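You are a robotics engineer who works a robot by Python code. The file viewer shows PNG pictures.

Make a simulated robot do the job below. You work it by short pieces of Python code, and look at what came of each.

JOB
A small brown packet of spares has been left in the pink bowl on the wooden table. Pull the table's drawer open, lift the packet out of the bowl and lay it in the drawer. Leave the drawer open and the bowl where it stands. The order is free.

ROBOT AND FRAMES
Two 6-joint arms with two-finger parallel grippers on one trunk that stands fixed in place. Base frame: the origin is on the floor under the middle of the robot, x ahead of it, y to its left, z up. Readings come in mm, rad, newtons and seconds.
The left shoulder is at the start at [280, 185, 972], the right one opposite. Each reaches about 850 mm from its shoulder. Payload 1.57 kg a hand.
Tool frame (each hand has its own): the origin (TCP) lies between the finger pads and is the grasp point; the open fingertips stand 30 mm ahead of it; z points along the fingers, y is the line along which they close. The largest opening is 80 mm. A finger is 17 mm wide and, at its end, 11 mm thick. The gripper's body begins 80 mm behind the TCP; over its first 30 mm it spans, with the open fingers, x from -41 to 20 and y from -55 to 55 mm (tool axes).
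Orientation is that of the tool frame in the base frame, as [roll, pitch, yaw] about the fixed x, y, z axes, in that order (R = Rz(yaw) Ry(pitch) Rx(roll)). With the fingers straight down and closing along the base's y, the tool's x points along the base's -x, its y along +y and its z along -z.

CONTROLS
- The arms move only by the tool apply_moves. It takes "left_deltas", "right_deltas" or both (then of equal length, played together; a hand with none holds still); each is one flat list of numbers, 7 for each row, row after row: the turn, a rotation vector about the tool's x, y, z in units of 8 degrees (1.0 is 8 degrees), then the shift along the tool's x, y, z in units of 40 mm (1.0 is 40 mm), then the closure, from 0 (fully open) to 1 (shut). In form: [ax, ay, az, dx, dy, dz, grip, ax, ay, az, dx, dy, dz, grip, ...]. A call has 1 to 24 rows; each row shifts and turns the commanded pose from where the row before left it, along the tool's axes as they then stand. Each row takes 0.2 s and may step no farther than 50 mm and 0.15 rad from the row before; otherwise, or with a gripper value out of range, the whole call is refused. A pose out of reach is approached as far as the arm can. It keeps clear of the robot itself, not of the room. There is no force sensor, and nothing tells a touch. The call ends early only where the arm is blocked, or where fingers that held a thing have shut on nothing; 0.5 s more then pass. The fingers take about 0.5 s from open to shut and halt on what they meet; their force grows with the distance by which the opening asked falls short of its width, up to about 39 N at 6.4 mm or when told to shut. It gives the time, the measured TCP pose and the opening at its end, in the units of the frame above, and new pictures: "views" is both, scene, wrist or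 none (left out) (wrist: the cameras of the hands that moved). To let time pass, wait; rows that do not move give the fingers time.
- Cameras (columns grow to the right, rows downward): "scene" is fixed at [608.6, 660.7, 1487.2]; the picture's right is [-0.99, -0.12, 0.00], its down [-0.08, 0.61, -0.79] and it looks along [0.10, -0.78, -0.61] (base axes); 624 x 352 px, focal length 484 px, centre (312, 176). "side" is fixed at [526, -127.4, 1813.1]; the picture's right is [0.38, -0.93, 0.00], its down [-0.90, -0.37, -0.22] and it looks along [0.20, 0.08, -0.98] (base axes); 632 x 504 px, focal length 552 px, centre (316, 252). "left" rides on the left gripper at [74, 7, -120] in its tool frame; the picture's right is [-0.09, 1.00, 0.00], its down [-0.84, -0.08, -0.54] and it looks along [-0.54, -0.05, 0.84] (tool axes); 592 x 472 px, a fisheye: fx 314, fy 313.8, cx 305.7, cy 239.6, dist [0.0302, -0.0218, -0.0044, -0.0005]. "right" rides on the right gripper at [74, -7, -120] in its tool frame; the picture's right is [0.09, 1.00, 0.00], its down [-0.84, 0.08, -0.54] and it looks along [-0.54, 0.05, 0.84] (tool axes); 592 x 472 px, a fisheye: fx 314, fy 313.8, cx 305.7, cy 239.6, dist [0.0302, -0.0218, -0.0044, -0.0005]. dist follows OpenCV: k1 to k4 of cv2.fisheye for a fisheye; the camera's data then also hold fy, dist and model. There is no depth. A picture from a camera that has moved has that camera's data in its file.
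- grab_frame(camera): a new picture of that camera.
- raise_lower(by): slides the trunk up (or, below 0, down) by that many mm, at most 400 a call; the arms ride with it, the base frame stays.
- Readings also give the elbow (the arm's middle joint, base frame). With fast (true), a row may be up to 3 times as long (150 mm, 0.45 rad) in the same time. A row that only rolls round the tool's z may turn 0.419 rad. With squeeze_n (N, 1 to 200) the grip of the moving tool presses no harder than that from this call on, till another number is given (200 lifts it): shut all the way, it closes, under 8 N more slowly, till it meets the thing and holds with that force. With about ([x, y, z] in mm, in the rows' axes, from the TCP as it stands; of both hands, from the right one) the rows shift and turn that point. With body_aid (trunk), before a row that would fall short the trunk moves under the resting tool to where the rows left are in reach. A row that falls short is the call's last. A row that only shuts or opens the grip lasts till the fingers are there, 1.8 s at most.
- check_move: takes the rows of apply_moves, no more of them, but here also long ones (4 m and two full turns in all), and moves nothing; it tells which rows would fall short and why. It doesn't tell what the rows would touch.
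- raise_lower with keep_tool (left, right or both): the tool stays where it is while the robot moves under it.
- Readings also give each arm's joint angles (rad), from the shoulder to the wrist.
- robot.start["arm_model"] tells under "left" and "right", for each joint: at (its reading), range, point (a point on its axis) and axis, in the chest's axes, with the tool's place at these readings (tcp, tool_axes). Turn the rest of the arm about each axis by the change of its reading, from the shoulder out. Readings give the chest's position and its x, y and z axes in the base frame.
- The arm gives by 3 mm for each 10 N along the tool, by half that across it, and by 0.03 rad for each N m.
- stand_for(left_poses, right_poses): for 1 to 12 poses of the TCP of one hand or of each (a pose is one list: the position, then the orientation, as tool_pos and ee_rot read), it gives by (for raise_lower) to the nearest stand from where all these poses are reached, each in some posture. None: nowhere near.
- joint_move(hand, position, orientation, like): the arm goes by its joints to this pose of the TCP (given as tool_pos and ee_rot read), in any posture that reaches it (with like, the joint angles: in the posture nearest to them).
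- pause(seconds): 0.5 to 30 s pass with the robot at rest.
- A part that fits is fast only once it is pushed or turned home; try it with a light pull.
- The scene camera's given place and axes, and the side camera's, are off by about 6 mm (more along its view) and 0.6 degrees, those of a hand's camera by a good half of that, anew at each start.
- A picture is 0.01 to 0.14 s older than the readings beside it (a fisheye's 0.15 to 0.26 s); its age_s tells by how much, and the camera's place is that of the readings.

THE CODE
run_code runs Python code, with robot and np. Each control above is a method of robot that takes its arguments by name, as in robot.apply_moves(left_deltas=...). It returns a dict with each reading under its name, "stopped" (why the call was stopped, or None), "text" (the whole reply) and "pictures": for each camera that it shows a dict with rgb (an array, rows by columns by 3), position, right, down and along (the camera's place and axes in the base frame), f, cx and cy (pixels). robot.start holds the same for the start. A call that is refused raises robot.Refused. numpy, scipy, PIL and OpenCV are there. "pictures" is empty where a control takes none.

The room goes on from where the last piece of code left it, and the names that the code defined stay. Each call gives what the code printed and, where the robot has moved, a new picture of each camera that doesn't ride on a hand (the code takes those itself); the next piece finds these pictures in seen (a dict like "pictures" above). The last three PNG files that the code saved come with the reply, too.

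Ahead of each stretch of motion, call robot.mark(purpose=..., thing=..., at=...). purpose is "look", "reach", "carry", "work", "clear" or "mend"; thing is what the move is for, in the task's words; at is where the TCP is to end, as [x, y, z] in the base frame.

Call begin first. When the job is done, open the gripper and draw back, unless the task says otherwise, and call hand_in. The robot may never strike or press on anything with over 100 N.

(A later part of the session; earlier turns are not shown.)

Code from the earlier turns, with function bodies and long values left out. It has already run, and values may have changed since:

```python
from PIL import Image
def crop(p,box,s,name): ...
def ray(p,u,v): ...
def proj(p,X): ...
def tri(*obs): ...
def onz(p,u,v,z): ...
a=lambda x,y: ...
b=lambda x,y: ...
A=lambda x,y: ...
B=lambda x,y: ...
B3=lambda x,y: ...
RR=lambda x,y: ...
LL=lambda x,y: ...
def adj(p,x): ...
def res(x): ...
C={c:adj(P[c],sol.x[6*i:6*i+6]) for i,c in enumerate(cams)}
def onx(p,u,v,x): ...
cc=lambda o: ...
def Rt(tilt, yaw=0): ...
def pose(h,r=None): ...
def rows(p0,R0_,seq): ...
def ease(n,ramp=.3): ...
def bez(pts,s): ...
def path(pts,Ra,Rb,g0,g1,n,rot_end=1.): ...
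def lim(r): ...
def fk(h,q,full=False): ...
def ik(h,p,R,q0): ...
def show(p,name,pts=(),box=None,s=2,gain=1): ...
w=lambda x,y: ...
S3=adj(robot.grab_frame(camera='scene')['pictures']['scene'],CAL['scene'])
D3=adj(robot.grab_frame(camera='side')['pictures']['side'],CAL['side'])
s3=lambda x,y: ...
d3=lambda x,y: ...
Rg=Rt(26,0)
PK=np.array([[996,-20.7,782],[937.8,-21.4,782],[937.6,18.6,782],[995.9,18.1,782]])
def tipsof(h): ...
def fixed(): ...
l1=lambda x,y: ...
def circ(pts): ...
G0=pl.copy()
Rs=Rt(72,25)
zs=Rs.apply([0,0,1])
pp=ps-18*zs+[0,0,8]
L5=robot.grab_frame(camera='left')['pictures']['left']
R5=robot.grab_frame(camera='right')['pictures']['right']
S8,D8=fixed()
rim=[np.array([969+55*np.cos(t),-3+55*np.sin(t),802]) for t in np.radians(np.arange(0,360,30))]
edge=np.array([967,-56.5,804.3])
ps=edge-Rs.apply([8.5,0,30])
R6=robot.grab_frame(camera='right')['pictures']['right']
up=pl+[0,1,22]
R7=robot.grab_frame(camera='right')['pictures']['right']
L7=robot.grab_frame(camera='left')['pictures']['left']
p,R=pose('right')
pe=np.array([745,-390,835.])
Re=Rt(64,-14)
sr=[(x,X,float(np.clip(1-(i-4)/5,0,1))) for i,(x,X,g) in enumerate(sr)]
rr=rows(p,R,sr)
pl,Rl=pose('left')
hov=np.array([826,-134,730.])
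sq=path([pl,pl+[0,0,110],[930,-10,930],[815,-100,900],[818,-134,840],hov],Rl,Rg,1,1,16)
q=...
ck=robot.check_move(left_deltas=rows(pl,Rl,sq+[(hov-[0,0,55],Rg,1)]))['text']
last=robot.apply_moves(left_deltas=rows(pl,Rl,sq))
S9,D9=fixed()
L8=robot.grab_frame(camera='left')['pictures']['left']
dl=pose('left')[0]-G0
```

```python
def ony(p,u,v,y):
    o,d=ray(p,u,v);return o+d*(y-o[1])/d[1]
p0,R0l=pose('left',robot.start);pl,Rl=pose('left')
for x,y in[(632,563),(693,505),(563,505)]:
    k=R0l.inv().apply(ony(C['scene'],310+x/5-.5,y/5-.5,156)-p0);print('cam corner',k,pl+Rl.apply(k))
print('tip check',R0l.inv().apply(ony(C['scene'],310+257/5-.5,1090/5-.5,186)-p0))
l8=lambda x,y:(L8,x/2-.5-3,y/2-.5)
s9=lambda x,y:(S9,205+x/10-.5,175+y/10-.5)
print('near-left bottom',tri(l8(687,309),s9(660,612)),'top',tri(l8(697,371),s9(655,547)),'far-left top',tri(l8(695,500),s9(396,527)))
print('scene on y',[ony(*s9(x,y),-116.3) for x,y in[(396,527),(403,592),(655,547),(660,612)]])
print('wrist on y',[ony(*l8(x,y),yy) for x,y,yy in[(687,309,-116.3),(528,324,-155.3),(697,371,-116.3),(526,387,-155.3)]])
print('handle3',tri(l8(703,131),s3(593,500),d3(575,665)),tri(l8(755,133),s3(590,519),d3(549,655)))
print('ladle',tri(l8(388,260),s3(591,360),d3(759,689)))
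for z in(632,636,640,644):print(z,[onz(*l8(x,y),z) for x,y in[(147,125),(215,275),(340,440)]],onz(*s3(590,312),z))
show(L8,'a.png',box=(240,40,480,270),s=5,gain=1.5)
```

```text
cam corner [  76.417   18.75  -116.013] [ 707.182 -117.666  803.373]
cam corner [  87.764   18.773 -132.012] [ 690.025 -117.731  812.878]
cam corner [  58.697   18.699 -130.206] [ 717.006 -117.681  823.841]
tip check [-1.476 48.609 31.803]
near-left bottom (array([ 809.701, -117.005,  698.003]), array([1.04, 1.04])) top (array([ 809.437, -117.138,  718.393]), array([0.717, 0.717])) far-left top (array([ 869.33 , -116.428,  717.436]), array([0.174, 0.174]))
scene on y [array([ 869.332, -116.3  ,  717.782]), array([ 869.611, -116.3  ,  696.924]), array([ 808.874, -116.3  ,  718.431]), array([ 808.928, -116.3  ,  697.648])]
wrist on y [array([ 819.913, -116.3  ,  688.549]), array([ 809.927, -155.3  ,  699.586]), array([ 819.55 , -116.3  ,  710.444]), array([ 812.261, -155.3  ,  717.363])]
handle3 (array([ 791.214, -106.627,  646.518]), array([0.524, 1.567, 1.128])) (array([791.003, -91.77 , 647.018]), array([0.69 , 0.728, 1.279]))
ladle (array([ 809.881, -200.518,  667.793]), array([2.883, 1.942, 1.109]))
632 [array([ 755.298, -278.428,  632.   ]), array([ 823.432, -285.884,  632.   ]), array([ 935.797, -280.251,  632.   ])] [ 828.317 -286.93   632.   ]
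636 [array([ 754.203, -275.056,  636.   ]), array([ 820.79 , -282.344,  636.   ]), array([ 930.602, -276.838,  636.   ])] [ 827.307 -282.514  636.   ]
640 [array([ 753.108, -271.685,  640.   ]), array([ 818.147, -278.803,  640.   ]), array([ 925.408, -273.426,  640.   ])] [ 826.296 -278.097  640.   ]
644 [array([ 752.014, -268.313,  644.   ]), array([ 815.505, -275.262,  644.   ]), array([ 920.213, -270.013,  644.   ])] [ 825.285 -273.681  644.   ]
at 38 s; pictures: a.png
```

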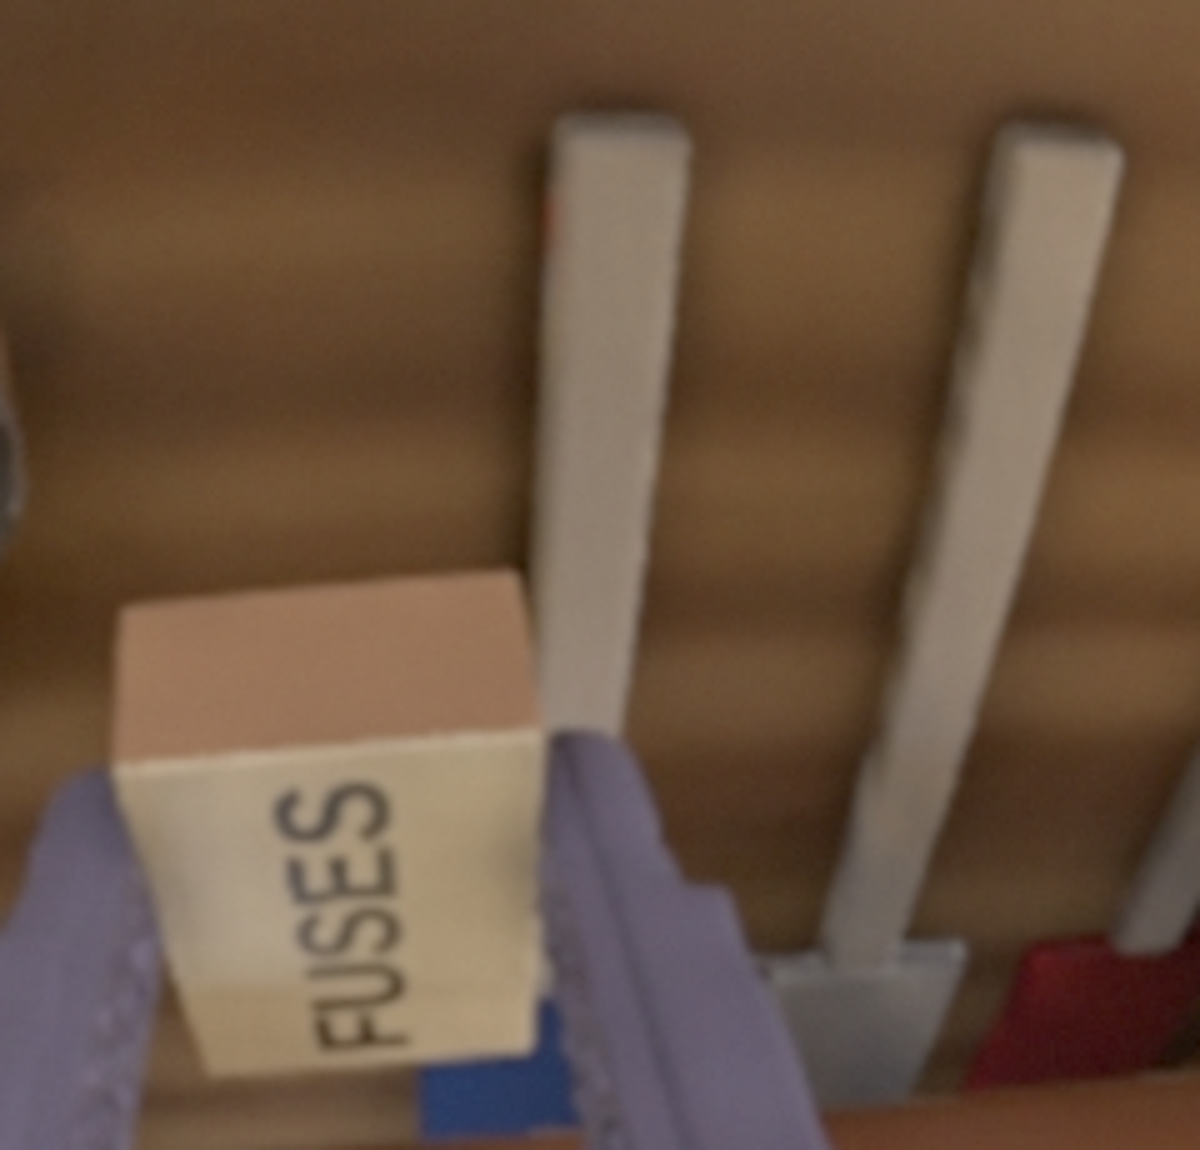

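```python
pl,Rl=pose('left');put=np.array([848,-145.5,674.3])
rl=rows(pl,Rl,path([pl,put+[0,0,32],put],Rl,Rg,1,1,8));ck=robot.check_move(left_deltas=rl)['text'];assert 'every row' in ck,ck
robot.mark(purpose='carry',thing='the brown packet of spares',at=put.tolist())
last=robot.apply_moves(left_deltas=rl);print(last['stopped'],last['left_tool_pos'],last['left_ee_rot'],last['left_opening'])
S10,D10=fixed();L10=robot.grab_frame(camera='left')['pictures']['left']
show(L10,'a.png',box=(120,70,460,330),s=4,gain=1.5)
show(S10,'b.png',box=(205,185,315,295),s=9,gain=1.4)
show(D10,'c.png',box=(320,180,440,300),s=8,gain=1.4)
```

```text
None [848.2, -146.3, 673.9] [-3.137, 0.458, 3.139] 38.9
at 40 s; pictures: scene, side, a.png, b.png, c.png
```

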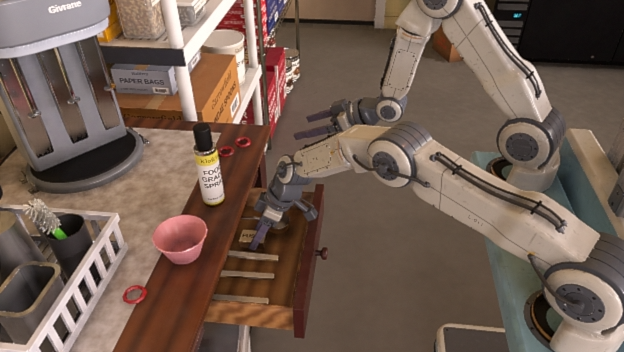

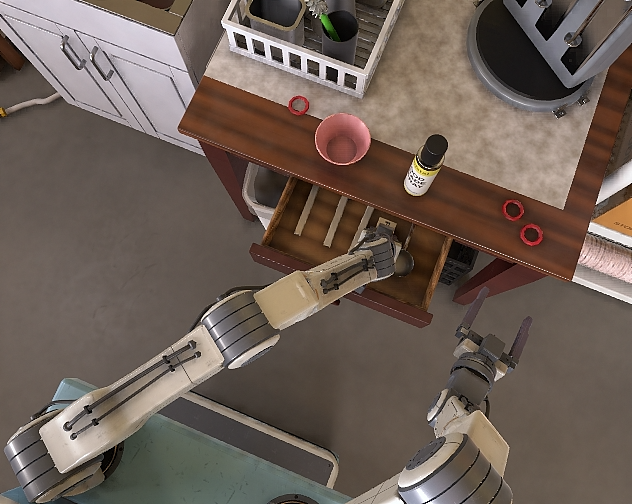

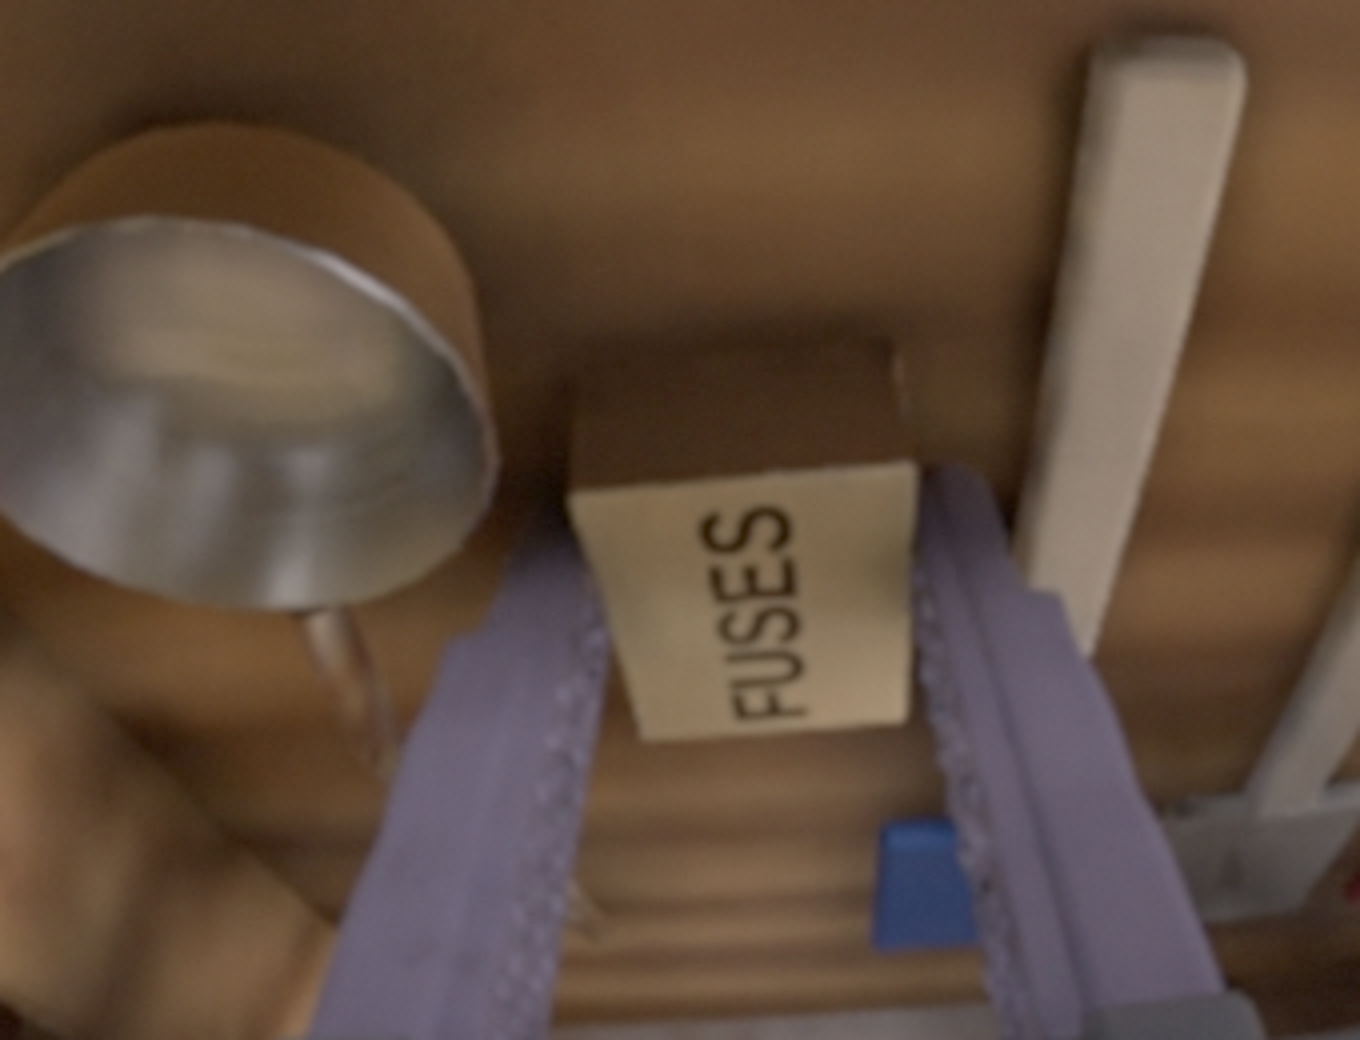

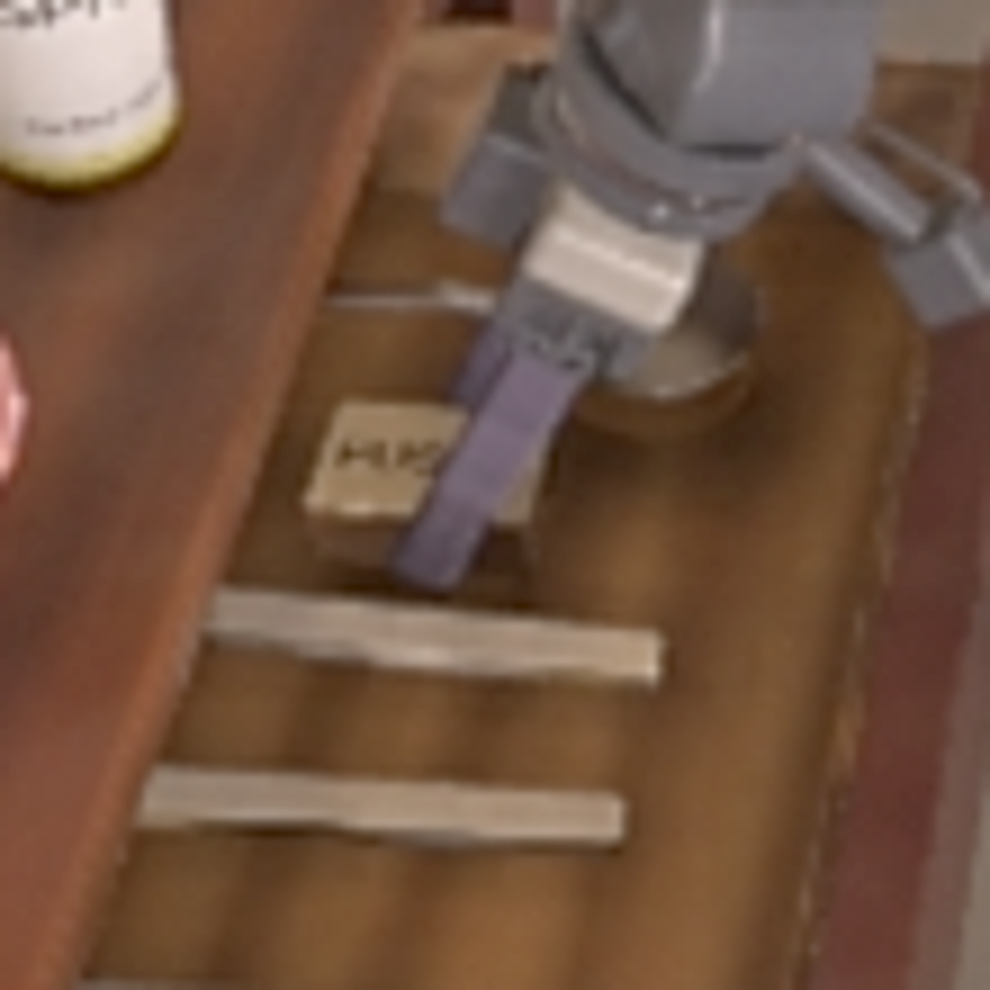

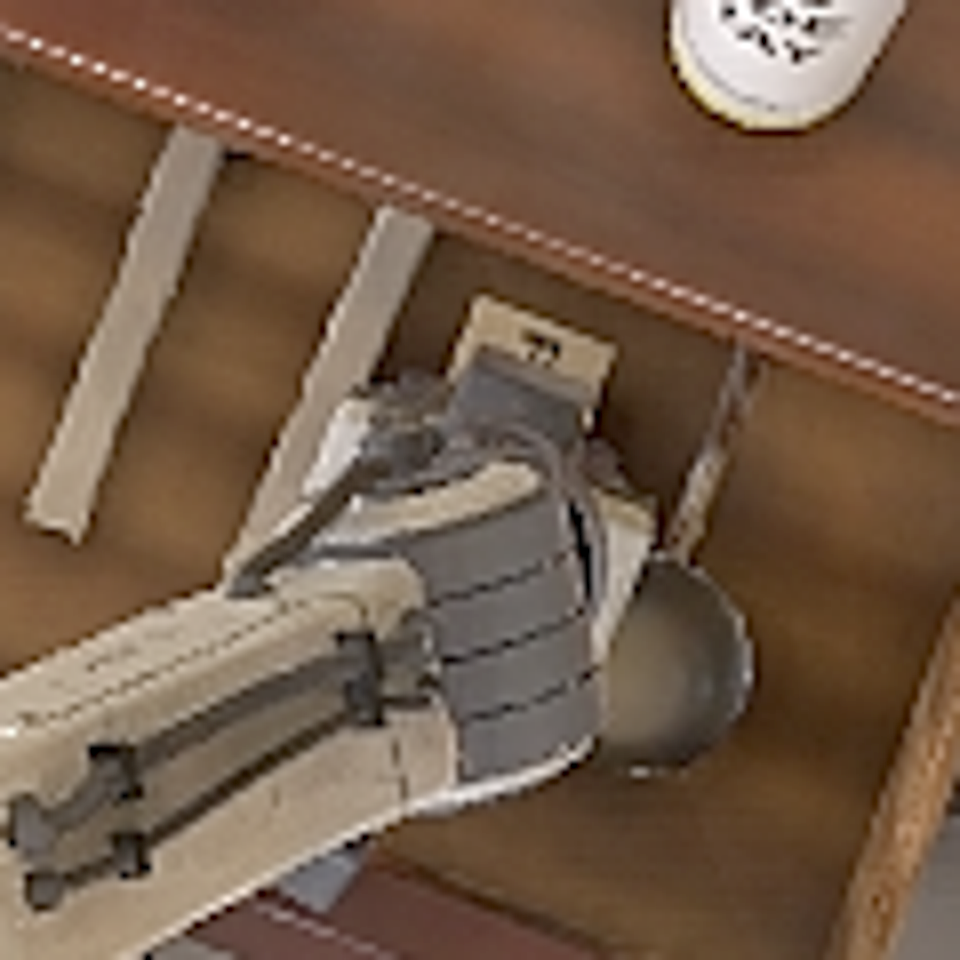

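```python
pl,Rl=pose('left');out=np.array([755,-30,875.])
sq=path([pl,pl+[-20,0,110],[800,-120,850],out],Rl,Rg,.41,.41,11)
sq=[(pl,Rl,.41)]+[(x,X,.41*float(np.clip((800-x[2])/75,0,1))) for x,X,g in sq]
rl=rows(pl,Rl,sq);ck=robot.check_move(left_deltas=rl)['text'];print(lim(rl),[s[0] for s in sq[:4]]);assert 'every row' in ck,ck
robot.mark(purpose='clear',thing='the brown packet of spares',at=out.tolist())
last=robot.apply_moves(left_deltas=rl);print(last['stopped'],last['left_tool_pos'],last['left_opening'],last['right_opening'])
S11,D11=fixed();L11=robot.grab_frame(camera='left')['pictures']['left']
show(L11,'a.png',gain=1.3)
for nm,(u,v),box in(('b.png',(S3,S11),(110,110,340,345)),('c.png',(D3,D11),(270,85,550,335))):
    im=np.hstack([k['rgb'][box[1]:box[3],box[0]:box[2]] for k in(u,v)]);Image.fromarray(im).resize((im.shape[1]*3,im.shape[0]*3),Image.BICUBIC).save(nm)
```

```text
(12, np.float64(0.0008667913050222374), np.float64(31.47550005687239)) [array([ 848.2, -146.3,  673.9]), array([ 846.848, -146.26 ,  681.201]), array([ 842.829, -145.687,  701.419]), array([ 836.359, -143.436,  729.834])]
None [753.5, -31.2, 876.0] 80.0 80.0
at 43 s; pictures: scene, side, a.png, b.png, c.png
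```

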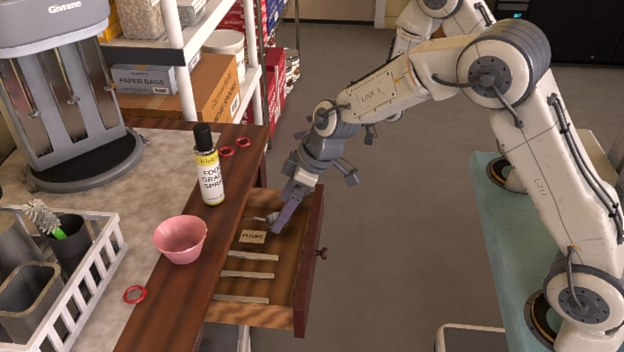

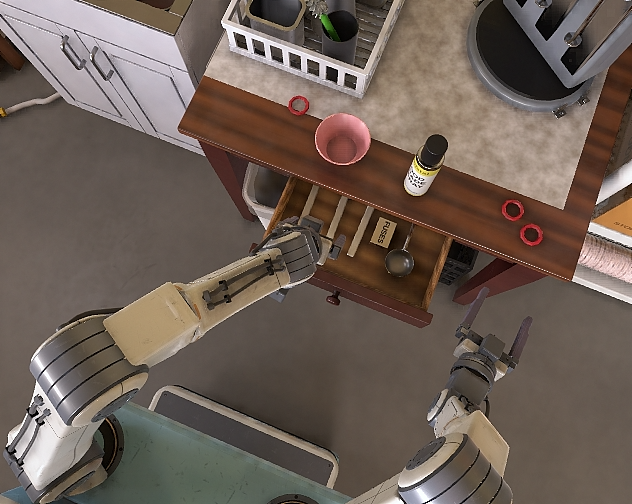

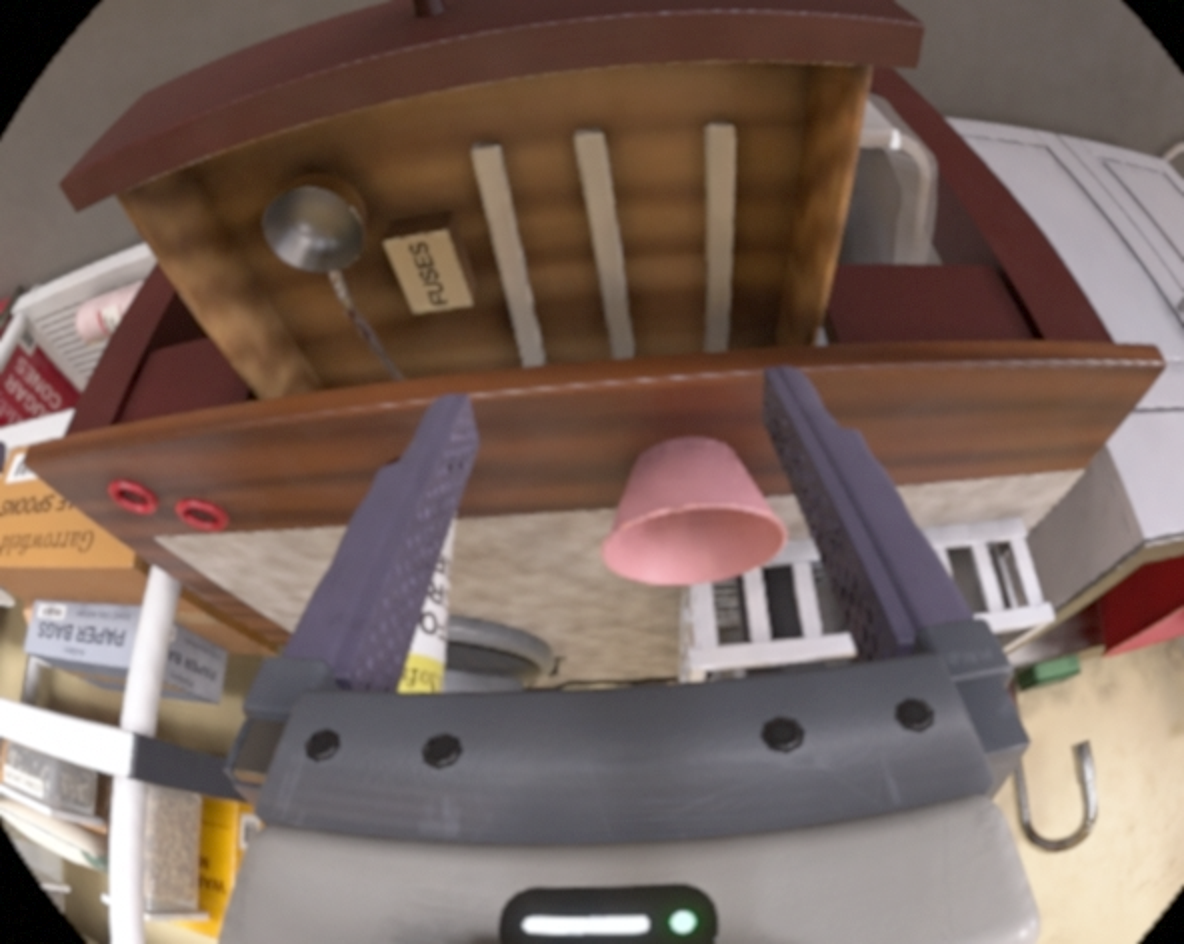

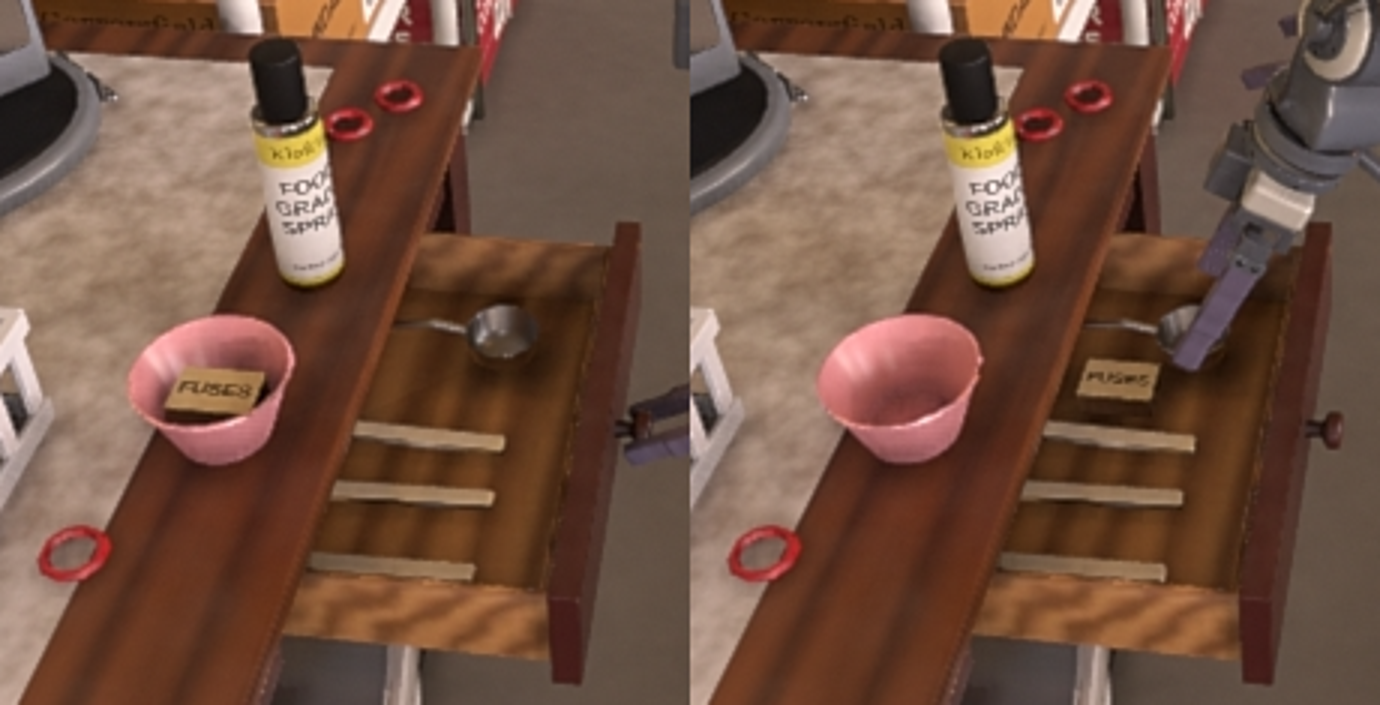

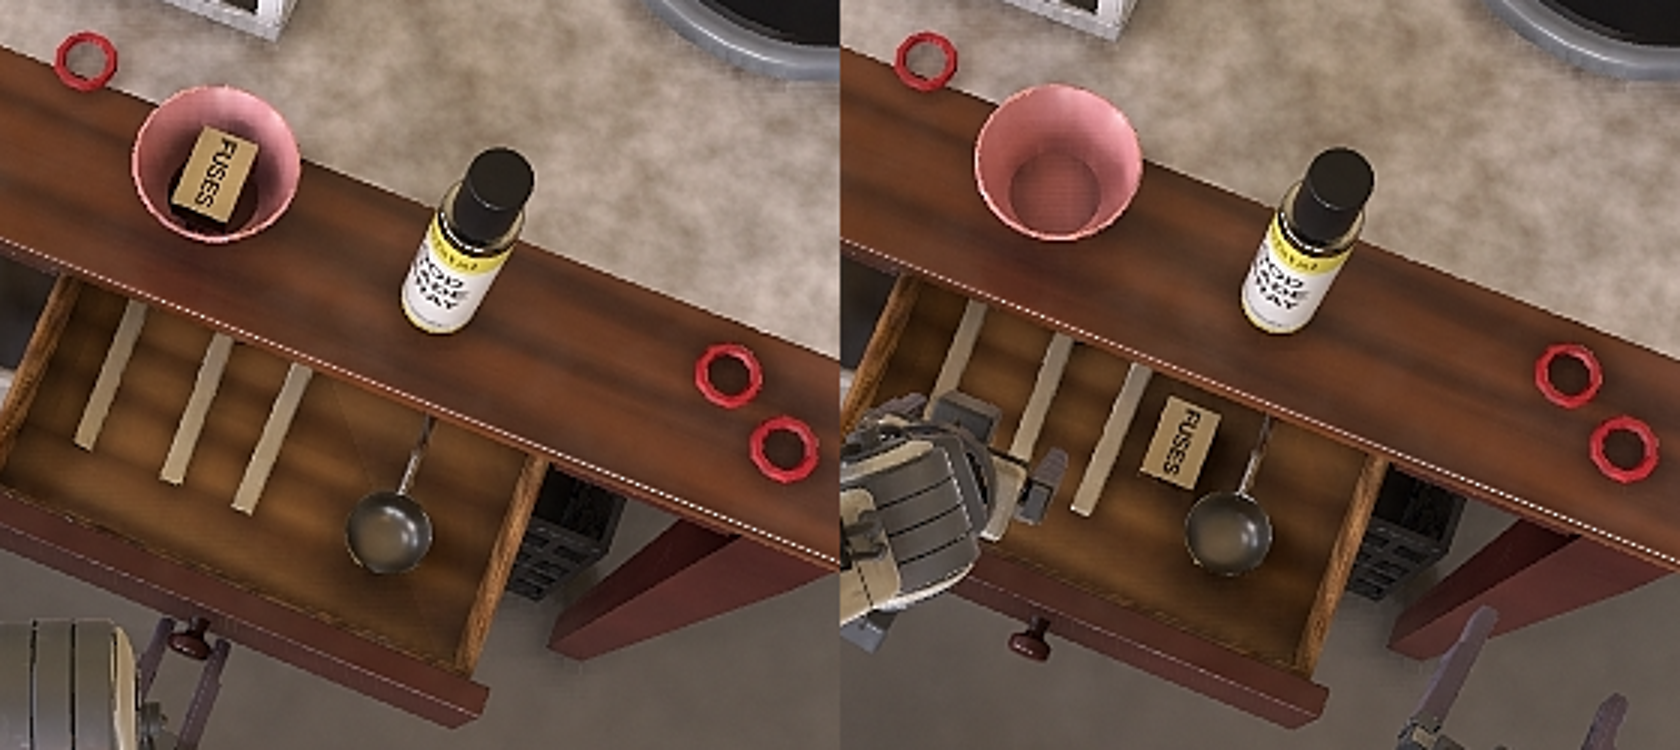

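Request:
hand_in()

```text
Handed in.
```

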